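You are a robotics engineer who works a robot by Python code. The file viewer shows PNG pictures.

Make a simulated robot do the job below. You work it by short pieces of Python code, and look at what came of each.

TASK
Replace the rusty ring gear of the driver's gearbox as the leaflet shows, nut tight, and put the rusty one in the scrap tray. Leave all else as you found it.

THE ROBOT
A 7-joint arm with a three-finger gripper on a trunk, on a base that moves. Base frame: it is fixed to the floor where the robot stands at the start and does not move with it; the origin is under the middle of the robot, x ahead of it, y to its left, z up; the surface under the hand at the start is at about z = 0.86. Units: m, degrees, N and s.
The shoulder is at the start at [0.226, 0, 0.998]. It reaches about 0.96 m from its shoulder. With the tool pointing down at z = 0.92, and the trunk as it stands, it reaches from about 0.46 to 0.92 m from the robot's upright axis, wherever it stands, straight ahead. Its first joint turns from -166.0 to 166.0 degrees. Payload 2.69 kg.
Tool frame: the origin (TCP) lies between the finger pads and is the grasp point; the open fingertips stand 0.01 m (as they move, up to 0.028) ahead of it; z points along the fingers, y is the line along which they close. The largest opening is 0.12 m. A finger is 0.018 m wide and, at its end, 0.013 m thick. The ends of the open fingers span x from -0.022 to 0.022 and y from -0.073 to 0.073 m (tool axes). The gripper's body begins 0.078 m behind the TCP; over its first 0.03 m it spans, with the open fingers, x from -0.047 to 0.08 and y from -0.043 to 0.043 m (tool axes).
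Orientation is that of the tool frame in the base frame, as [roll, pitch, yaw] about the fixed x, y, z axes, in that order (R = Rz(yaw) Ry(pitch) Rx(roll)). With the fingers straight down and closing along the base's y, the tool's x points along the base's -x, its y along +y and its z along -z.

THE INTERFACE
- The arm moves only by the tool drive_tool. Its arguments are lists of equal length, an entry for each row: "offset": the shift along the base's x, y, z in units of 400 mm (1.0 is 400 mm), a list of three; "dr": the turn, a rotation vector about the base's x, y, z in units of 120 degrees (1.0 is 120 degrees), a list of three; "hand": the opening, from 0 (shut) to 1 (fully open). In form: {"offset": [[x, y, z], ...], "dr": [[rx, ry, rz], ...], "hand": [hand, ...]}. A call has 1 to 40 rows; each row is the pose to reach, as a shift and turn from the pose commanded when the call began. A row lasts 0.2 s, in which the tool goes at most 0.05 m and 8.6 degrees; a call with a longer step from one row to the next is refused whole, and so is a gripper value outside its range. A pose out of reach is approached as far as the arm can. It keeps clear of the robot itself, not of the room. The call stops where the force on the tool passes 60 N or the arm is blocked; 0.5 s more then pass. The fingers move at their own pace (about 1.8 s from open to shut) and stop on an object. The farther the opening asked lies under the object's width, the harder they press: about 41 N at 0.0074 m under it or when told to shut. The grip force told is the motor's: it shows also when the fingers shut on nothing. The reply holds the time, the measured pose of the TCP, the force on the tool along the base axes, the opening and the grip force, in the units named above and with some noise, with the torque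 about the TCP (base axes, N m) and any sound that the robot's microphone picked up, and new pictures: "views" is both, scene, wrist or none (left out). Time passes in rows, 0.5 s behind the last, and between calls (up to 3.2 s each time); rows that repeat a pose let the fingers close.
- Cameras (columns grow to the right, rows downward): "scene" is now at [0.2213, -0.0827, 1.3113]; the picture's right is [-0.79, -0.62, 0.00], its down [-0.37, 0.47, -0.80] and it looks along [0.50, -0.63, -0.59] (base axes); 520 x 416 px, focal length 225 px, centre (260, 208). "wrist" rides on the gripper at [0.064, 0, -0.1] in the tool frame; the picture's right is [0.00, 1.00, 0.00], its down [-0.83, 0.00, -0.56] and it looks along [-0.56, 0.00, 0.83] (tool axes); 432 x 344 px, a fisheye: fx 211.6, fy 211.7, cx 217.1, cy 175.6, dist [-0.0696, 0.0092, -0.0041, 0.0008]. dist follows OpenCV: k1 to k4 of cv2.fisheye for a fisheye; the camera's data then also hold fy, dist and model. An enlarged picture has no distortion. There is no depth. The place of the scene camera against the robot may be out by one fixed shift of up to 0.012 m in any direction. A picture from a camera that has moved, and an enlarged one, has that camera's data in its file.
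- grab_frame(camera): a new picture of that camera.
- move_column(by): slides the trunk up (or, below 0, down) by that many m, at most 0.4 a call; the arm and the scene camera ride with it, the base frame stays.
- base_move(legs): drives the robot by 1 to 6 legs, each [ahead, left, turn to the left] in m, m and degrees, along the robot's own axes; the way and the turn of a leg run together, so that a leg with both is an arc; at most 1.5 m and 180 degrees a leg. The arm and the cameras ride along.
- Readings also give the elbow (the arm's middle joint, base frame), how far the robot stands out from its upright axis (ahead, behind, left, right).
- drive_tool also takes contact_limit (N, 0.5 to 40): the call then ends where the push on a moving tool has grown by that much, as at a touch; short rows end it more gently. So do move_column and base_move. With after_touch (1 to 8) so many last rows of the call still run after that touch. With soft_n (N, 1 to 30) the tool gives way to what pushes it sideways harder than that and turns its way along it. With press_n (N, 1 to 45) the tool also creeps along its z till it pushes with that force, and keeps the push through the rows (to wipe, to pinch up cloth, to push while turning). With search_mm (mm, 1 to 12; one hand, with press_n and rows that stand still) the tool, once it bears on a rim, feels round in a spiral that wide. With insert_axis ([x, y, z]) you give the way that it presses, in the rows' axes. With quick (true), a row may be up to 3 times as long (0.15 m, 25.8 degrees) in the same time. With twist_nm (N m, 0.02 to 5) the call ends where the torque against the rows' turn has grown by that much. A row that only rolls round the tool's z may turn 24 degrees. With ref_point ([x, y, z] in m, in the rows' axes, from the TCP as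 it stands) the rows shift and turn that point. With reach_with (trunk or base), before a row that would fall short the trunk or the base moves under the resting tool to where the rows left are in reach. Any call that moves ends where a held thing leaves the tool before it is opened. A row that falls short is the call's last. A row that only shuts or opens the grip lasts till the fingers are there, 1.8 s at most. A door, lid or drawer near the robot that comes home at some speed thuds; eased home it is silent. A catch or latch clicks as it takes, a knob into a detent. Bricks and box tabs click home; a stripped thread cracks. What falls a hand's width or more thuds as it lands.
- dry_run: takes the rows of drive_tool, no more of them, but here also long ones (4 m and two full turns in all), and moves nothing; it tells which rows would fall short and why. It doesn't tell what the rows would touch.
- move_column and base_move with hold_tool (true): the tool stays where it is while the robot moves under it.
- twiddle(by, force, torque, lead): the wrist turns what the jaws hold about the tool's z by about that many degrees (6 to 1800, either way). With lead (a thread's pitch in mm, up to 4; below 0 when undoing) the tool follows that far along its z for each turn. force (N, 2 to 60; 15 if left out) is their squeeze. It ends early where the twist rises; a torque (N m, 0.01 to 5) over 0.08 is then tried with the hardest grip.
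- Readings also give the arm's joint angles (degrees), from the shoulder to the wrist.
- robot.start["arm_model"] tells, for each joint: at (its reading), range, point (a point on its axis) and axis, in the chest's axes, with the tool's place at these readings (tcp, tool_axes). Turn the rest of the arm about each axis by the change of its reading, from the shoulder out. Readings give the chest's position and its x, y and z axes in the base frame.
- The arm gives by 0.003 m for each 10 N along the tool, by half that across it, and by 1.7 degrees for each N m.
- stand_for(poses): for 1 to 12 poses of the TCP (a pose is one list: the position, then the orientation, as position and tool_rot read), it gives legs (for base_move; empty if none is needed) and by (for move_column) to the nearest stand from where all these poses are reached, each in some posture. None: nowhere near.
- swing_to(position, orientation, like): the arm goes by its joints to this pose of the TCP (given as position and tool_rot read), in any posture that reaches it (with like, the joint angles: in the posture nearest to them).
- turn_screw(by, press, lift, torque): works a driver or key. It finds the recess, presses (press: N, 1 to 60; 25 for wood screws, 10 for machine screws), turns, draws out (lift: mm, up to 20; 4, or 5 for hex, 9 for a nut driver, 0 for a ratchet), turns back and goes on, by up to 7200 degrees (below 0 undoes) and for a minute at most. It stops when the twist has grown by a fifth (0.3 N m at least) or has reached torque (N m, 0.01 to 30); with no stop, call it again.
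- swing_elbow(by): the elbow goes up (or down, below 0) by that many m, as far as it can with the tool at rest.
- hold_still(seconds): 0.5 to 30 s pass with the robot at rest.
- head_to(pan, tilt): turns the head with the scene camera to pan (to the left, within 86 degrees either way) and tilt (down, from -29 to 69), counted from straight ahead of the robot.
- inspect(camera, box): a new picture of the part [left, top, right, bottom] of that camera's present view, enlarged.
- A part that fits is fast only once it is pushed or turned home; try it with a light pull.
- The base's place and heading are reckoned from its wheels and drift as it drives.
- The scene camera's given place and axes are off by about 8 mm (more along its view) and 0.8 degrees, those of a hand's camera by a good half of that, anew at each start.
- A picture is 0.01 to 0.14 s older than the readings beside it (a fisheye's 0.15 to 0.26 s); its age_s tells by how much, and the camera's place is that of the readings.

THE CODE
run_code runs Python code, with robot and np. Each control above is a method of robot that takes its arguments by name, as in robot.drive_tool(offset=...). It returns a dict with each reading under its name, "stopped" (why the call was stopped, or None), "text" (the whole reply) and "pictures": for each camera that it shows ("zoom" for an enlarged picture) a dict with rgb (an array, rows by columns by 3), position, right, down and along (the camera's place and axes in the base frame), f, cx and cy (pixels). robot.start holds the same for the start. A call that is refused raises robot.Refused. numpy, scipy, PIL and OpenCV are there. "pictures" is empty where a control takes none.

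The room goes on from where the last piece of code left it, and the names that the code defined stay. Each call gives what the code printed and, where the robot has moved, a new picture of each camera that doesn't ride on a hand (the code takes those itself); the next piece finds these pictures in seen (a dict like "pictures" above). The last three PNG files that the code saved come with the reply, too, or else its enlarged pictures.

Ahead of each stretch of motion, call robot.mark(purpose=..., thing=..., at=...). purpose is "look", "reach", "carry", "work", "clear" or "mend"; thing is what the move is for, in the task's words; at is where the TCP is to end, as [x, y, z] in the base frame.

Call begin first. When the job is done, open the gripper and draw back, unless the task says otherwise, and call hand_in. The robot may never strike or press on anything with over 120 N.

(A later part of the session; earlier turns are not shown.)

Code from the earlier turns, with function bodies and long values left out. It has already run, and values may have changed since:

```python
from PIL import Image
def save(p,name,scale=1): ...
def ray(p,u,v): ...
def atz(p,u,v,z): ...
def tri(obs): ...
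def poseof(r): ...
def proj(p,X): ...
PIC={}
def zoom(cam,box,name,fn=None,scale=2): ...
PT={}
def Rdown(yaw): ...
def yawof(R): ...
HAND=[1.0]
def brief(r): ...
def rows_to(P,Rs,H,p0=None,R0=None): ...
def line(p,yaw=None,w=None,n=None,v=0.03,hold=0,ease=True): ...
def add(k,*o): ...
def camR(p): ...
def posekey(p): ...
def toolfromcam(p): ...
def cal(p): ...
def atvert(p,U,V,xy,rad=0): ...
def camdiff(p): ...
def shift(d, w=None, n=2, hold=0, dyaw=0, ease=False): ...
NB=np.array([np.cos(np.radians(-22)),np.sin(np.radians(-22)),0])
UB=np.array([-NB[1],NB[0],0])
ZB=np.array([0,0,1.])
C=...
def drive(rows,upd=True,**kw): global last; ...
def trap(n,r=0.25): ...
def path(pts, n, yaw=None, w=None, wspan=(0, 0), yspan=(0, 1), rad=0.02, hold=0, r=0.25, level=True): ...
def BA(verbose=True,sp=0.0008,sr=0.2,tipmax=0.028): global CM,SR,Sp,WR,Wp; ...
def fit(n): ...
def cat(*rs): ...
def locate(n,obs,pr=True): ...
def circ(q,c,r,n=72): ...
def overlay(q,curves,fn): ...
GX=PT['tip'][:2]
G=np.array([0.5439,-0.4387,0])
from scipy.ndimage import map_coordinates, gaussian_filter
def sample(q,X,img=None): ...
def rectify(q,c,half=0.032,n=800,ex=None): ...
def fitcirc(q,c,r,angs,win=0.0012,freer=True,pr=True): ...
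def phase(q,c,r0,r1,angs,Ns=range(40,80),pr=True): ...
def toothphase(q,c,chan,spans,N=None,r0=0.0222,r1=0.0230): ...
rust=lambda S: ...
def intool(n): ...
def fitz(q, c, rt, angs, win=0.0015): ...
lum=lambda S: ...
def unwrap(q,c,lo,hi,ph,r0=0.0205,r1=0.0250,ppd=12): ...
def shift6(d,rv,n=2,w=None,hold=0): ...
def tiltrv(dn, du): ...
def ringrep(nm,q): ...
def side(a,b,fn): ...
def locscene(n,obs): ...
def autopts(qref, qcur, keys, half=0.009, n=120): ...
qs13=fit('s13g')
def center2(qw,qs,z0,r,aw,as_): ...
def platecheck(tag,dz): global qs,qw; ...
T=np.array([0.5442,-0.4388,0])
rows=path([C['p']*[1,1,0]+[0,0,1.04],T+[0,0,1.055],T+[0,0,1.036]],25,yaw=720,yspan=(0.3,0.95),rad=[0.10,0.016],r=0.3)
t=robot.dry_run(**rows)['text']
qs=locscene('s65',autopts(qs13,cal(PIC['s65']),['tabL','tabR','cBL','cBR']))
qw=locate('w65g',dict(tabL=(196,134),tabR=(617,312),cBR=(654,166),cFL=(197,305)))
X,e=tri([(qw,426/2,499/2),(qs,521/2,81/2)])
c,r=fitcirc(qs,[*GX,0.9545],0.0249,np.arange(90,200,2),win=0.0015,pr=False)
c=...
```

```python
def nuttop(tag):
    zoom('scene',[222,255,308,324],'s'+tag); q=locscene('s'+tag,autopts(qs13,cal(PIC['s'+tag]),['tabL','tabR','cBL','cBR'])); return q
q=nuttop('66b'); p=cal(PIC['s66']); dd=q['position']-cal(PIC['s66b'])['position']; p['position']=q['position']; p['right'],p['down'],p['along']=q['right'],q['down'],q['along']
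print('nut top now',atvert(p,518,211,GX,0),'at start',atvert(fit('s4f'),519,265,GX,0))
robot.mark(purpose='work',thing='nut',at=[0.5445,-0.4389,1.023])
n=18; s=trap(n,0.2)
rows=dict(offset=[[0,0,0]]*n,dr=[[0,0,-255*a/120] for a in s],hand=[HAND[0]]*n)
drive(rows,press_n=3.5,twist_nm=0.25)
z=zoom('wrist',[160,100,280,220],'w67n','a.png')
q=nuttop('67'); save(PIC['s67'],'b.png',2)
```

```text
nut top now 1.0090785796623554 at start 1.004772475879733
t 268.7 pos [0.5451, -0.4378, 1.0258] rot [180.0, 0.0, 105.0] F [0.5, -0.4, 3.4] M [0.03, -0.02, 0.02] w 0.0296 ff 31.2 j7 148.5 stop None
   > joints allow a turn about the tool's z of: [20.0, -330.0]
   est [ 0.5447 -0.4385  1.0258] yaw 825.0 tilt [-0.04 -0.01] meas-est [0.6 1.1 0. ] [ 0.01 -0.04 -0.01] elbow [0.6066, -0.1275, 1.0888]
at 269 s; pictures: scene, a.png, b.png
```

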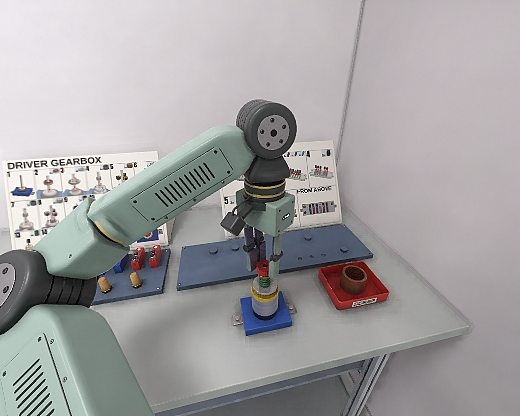

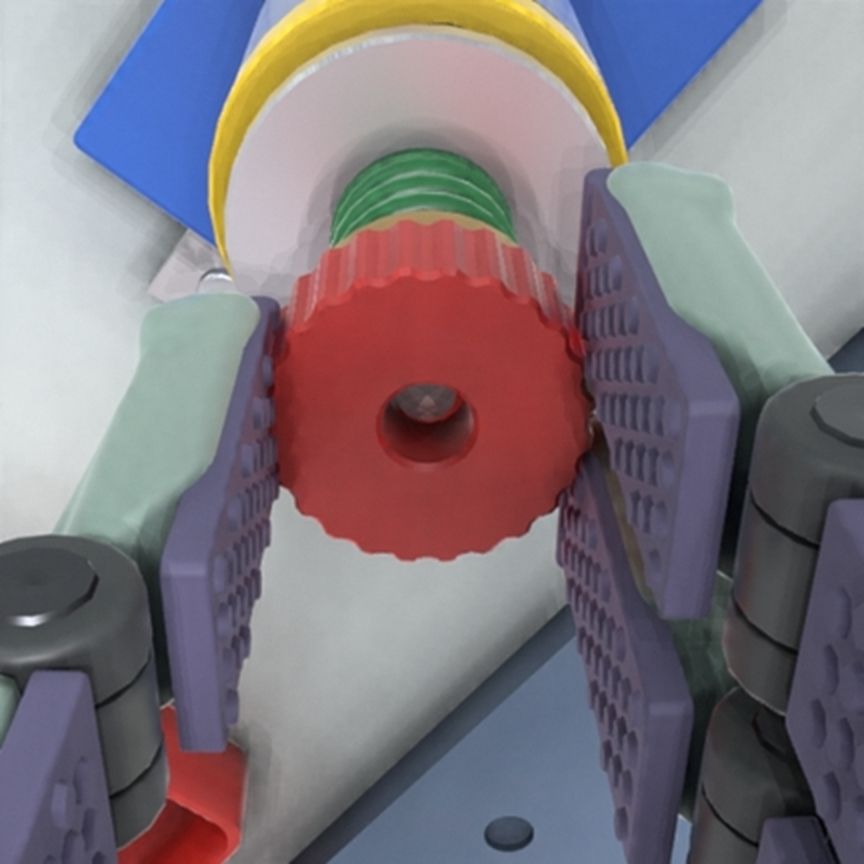

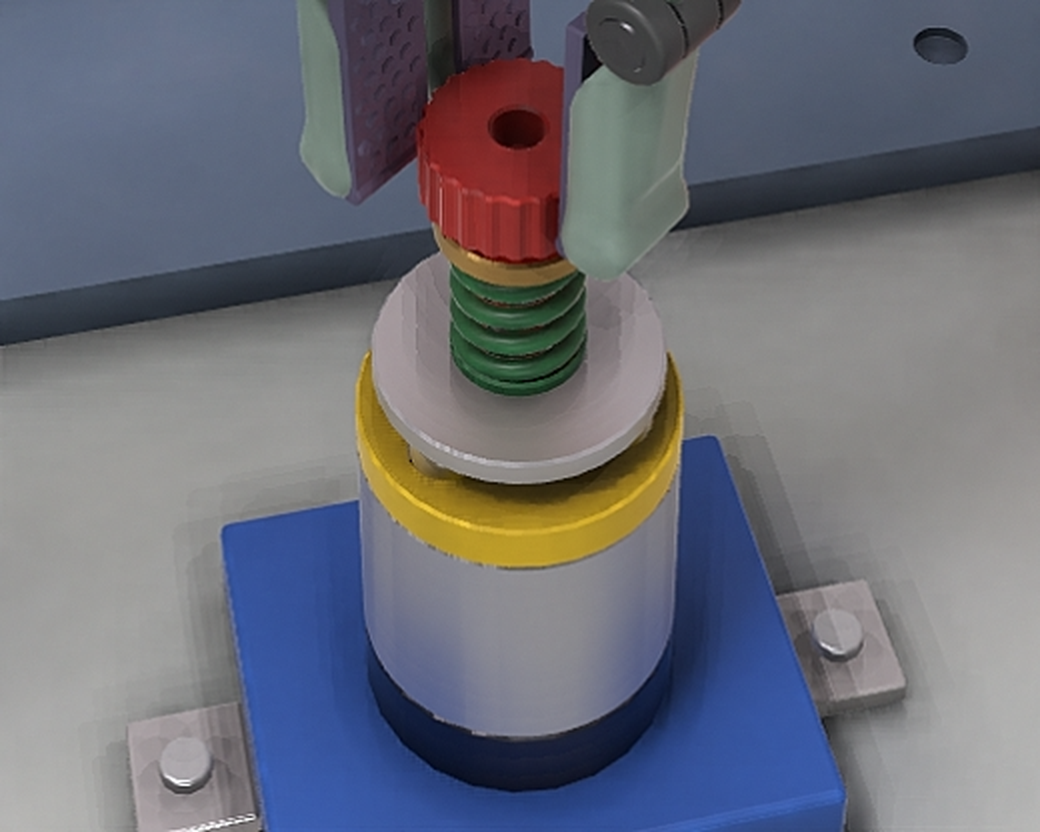

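```python
print('nut top now',atvert(q,518,128,GX,0))
save(PIC['s66b'],'a.png',2)
def holez(q,z0):
    c,r=fitcirc(q,[*GX,z0],0.0049,np.arange(0,360,6),win=0.001,pr=False); u,v=proj(q,c)[0]*2; return round(float(atvert(q,u,v,GX,0)),5),round(r*1000,2),round(u,1),round(v,1)
q66=locscene('s66b',autopts(qs13,cal(PIC['s66b']),['tabL','tabR','cBL','cBR'])); q67=q
print(holez(q66,1.0091),holez(q67,1.008))
for n in ['s4f','s8f']:
    qq=locscene(n,autopts(qs13,cal(PIC[n]),['tabR','cBL','cBR'])); print(n,holez(qq,1.0047 if n=='s4f' else 1.008))
```

```text
nut top now 1.0078610611261385
(1.00847, np.float64(4.36), np.float64(518.6), np.float64(125.1)) (1.00754, np.float64(4.38), np.float64(517.9), np.float64(129.5))
s4f (1.0034, np.float64(4.45), np.float64(519.4), np.float64(271.4))
s8f (1.00654, np.float64(4.39), np.float64(518.2), np.float64(247.9))
at 269 s; pictures: a.png
```

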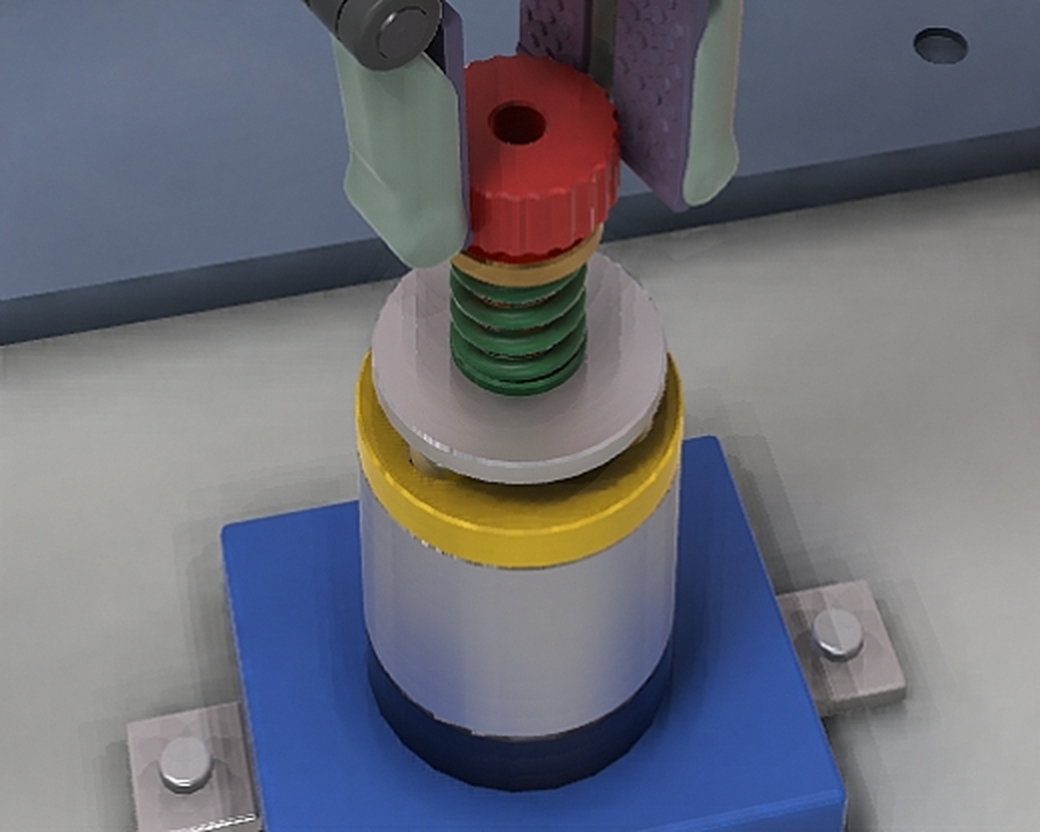

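```python
last=robot.twiddle(by=1560,force=15,torque=0.5,lead=1.25); brief(last); HAND[0]=last['width']/0.12
print(last['joint angles'],last['elbow'])
z=zoom('wrist',[160,100,280,220],'w68n','a.png')
q=nuttop('68'); save(PIC['s68'],'b.png',2); print(holez(q,1.0047))
```

```text
t 333.7 pos [0.5444, -0.4385, 1.0216] rot [179.4, 0.3, 105.1] F [-0.8, 0.7, 1.3] M [-0.03, 0.0, 0.0] w 0.0448 ff 0.0 j7 149.0 stop None
   > mean force: [-0.03, -0.03, -0.05]
   > fingers rolled: 1080.0
   > strokes: 7
[-41.7, 101.9, 54.5, 115.6, 62.3, 115.1, 149.0] [0.6017, -0.1241, 1.0898]
(1.0038, np.float64(4.37), np.float64(519.0), np.float64(140.6))
at 334 s; pictures: scene, a.png, b.png
```

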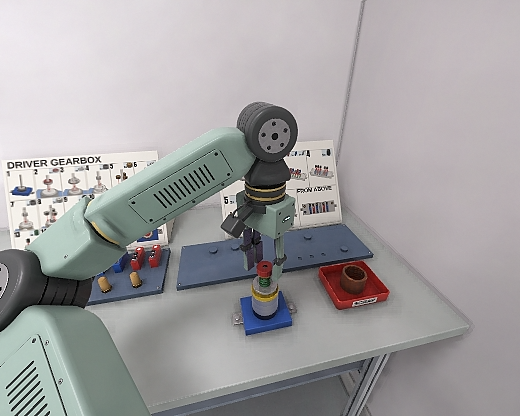

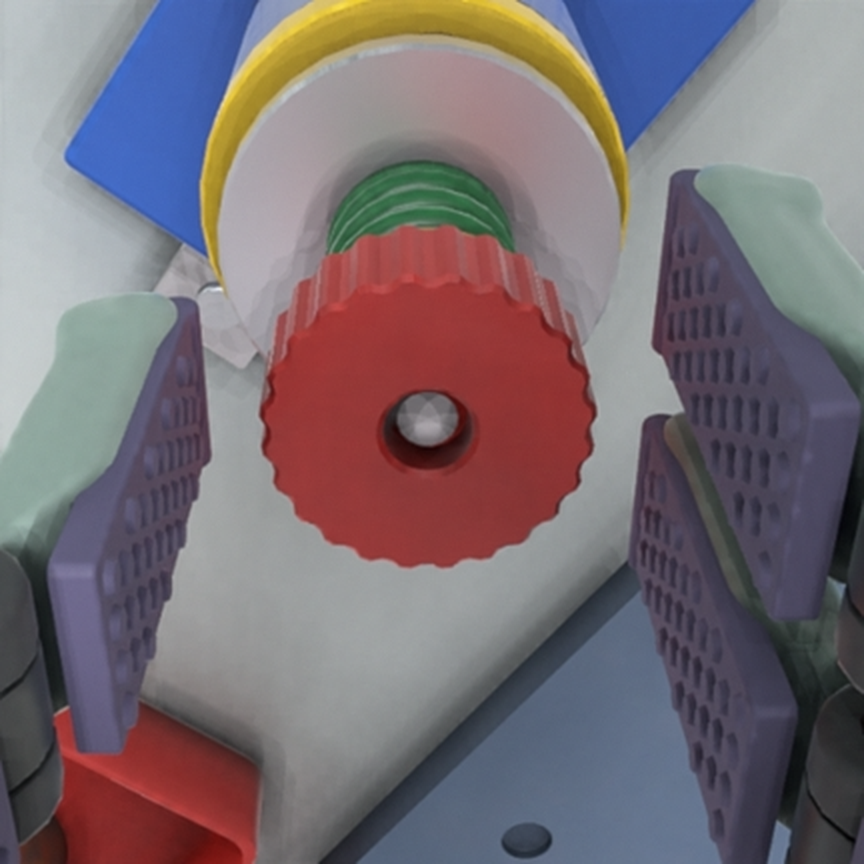

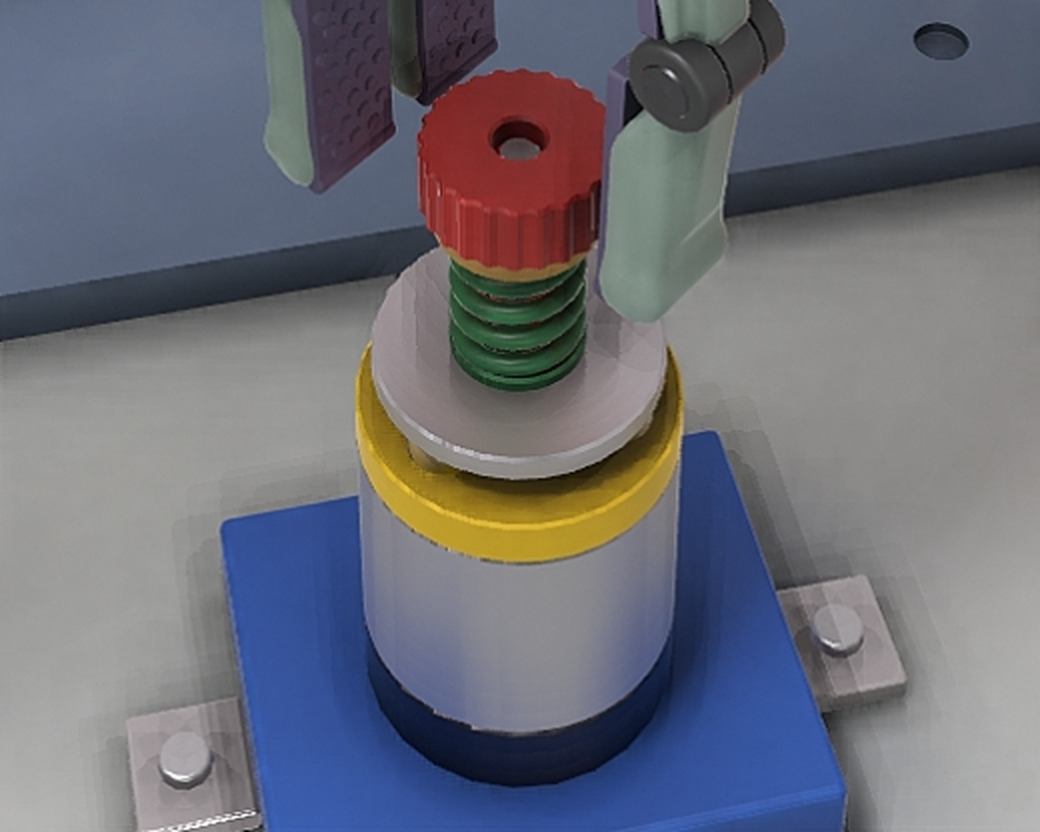

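```python
last=robot.twiddle(by=360,force=15,torque=0.5,lead=1.25); brief(last); HAND[0]=last['width']/0.12
print(last['text'])
z=zoom('wrist',[160,100,280,220],'w69n','a.png')
q=nuttop('69'); save(PIC['s69'],'b.png',2); print(holez(q,1.0045))
```

```text
t 367.1 pos [0.5442, -0.4374, 1.0212] rot [-179.3, 0.3, -103.5] F [-0.1, -0.4, 1.2] M [0.0, -0.04, -0.04] w 0.0448 ff 0.0 j7 0.3 stop the twist at the wrist rose to the torque asked for
   > mean force: [0.08, 0.25, 0.07]
   > fingers rolled: 182.0
   > strokes: 4
   > stopped: the twist at the wrist rose to the torque asked for
clock: 367.1
position: [0.5442, -0.4374, 1.0212]
tool_rot: [-179.3, 0.3, -103.5]
ft_force: [-0.1, -0.4, 1.2]
mean force: [0.08, 0.25, 0.07]
moment: [0.0, -0.04, -0.04]
width: 0.0448
finger_force: 0.0
joint angles: [-44.8, 106.5, 57.4, 115.6, 59.9, 110.3, 0.3]
elbow: [0.5911, -0.1104, 1.1158]
trunk travel left (down, up): [-0.573, 0.04]
robot x, y, heading: [0.0563, -0.1252, -21.9]
stands out: [0.616, 0.306, 0.306, 0.306]
chest position: [0.1718, -0.1736, 0.9969]
chest axes: [[0.9259, -0.3778, 0.0], [0.3778, 0.9259, 0.0], [0.0, 0.0, 1.0]]
head pan, tilt: [-12.0, 30.0]
fingers rolled: 182.0
strokes: 4
stopped: the twist at the wrist rose to the torque asked for
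(1.00431, np.float64(5.23), np.float64(520.8), np.float64(137.6))
at 367 s; pictures: scene, a.png, b.png
```

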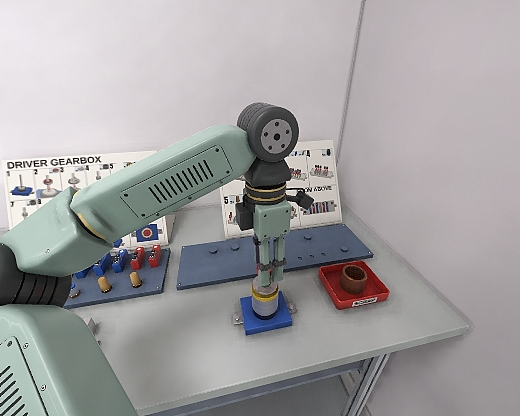

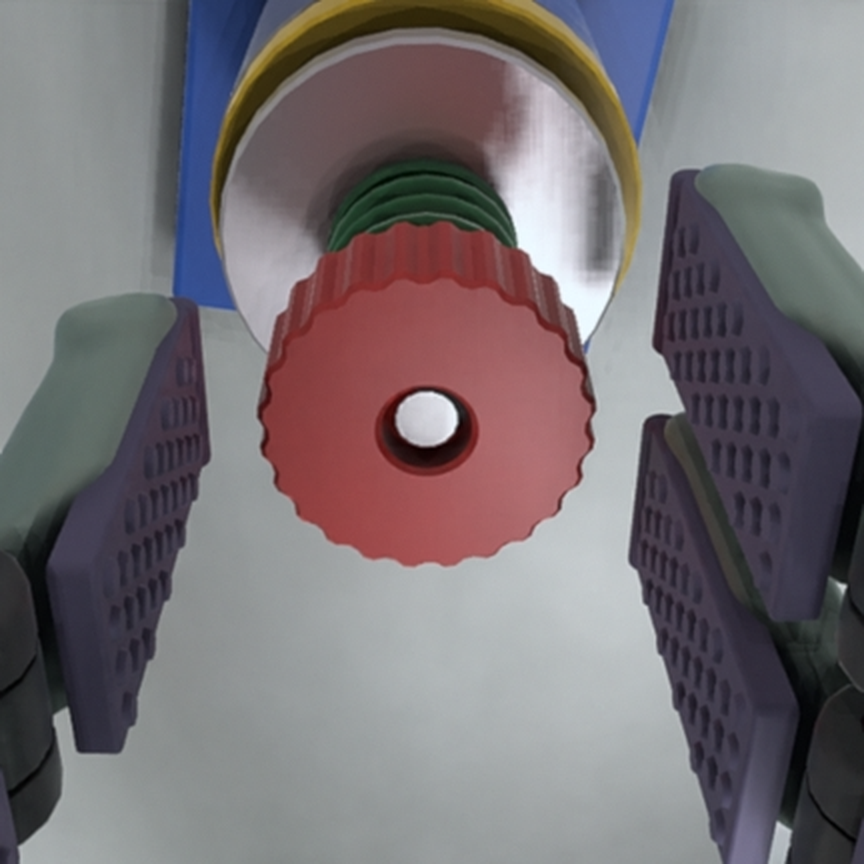

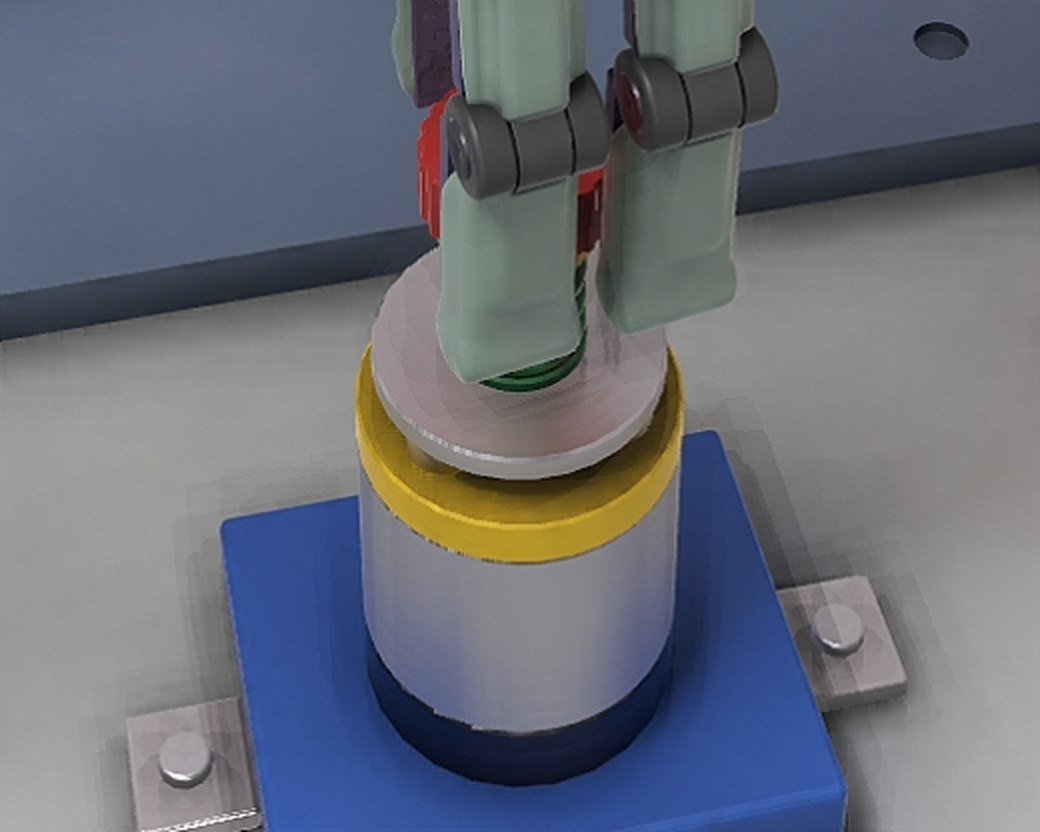

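```python
p,R=poseof(last); C['p']=p.copy(); C['R']=R.copy(); C['yaw']=yawof(R)
T=G+0.06*UB-0.06*NB+[0,0,1.12]
robot.mark(purpose='clear',thing='nut',at=T.tolist())
rows=path([p*[1,1,0]+[0,0,1.09],T],10,yaw=C['yaw']-35,w=0.11,wspan=(0.1,0.8),yspan=(0.2,1),rad=[0.035])
print(robot.dry_run(**rows)['text'])
drive(rows)
z=zoom('scene',[222,255,308,324],'s70','a.png')
q=locscene('s70',autopts(qs13,cal(PIC['s70']),['tabL','tabR','cBL','cBR'])); print(holez(q,1.0045))
z=zoom('scene',[170,215,400,345],'s70w','b.png')
z=zoom('scene',[215,256,315,338],'s70g')
Image.fromarray(np.hstack([np.asarray(PIC['s2g']['rgb'])[:,130:390],np.asarray(PIC['s70g']['rgb'])[:,130:390]]).astype(np.uint8)).resize((1040,832),Image.LANCZOS).save('c.png')
```

```text
every row is in reach
t 369.4 pos [0.5111, -0.3606, 1.1212] rot [-179.7, -0.2, -138.7] F [0.2, -0.4, -0.4] M [0.01, -0.03, 0.01] w 0.1103 ff 0.0 j7 40.7 stop None
   > joints allow a turn about the tool's z of: [130.0, -220.0]
   est [ 0.5108 -0.3606  1.1203] yaw 221.5 tilt [ 0.01 -0.04] meas-est [ 0.4 -0.   1.2] [-0.36 -0.05 -0.2 ] elbow [0.5281, -0.0468, 1.1738]
(1.00386, np.float64(4.9), np.float64(518.4), np.float64(144.0))
at 369 s; pictures: scene, a.png, b.png, c.png
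```

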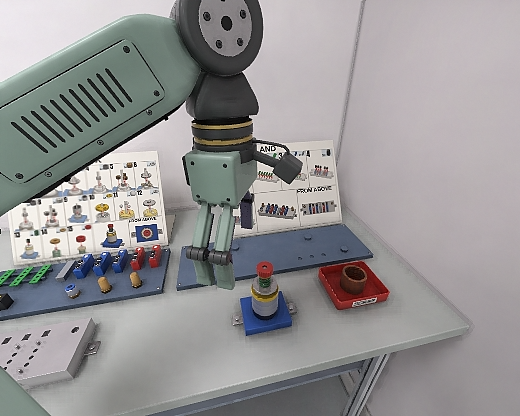

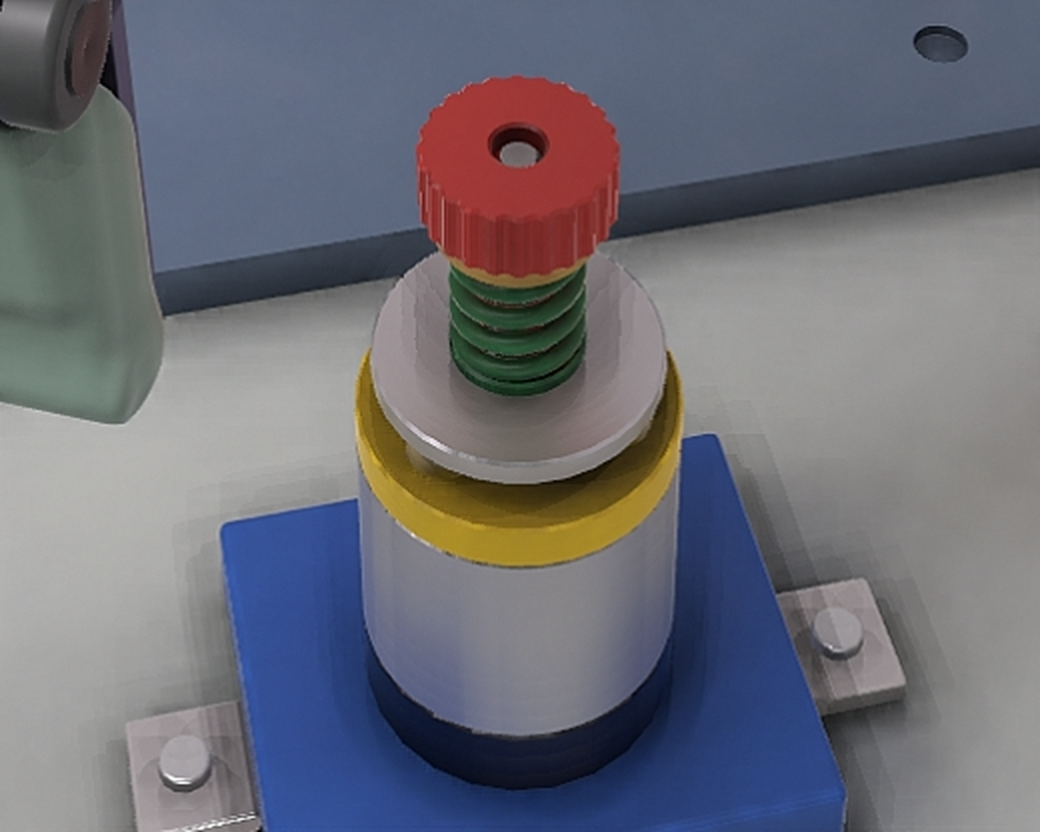

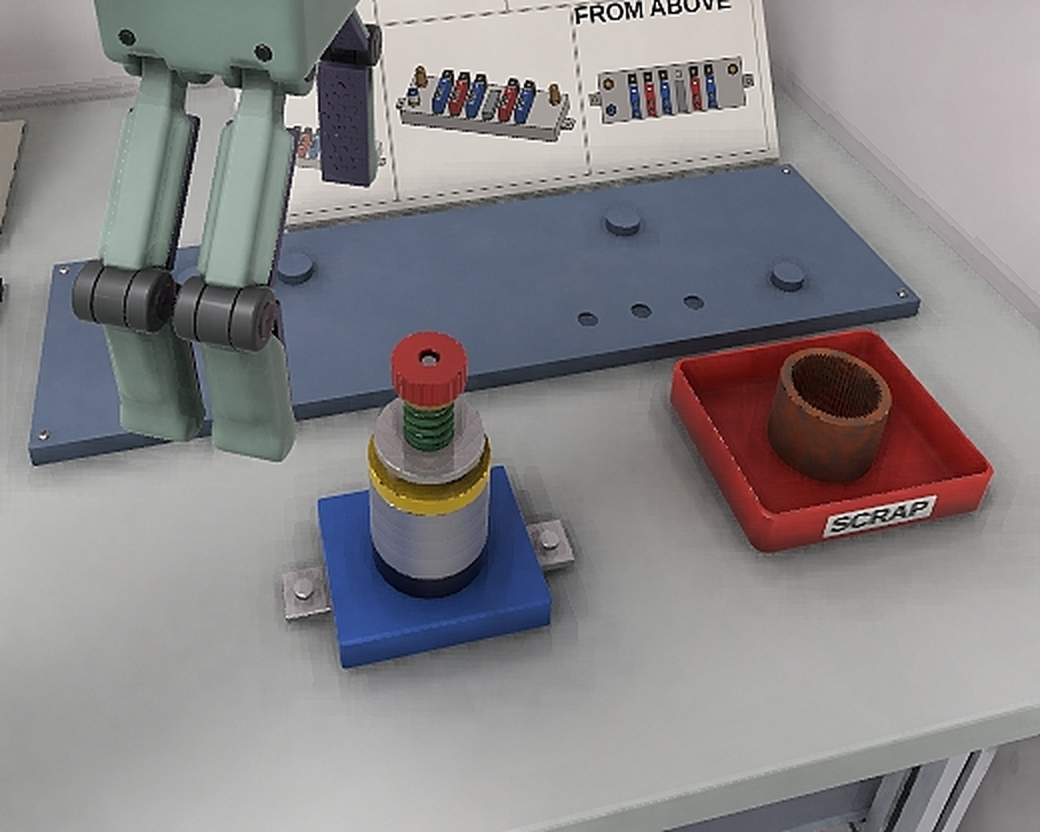

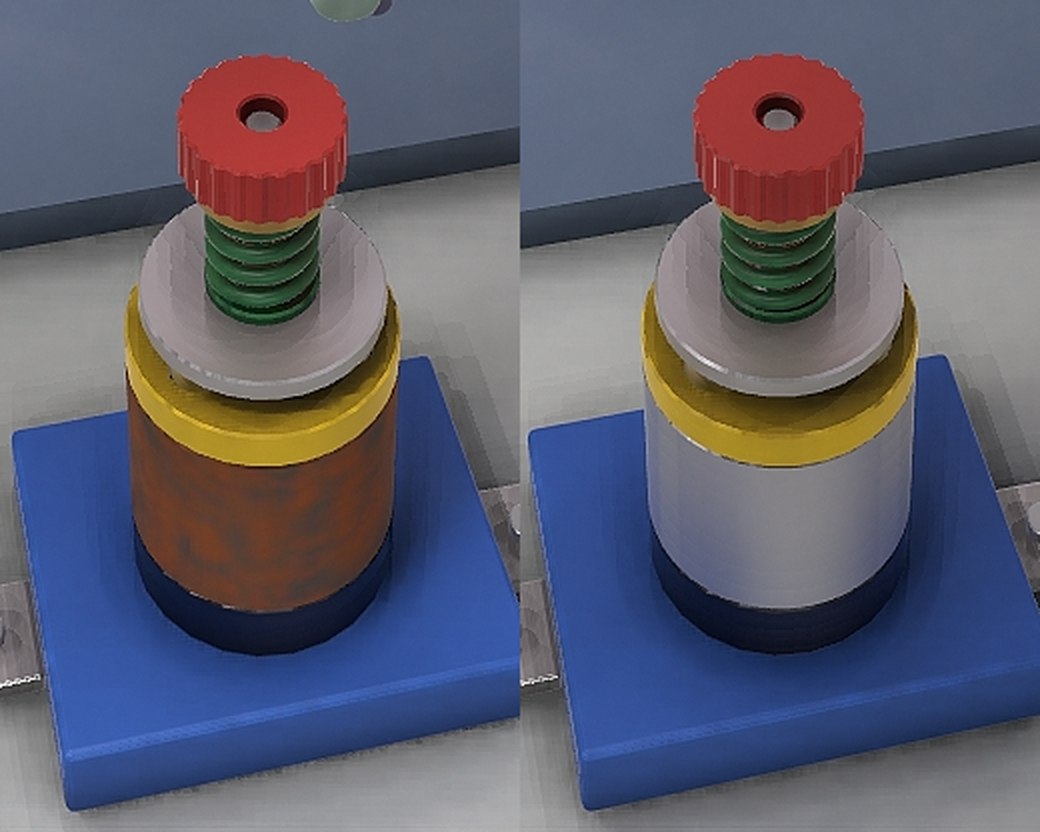

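Request:
hand_in()

```text
Handed in.
```

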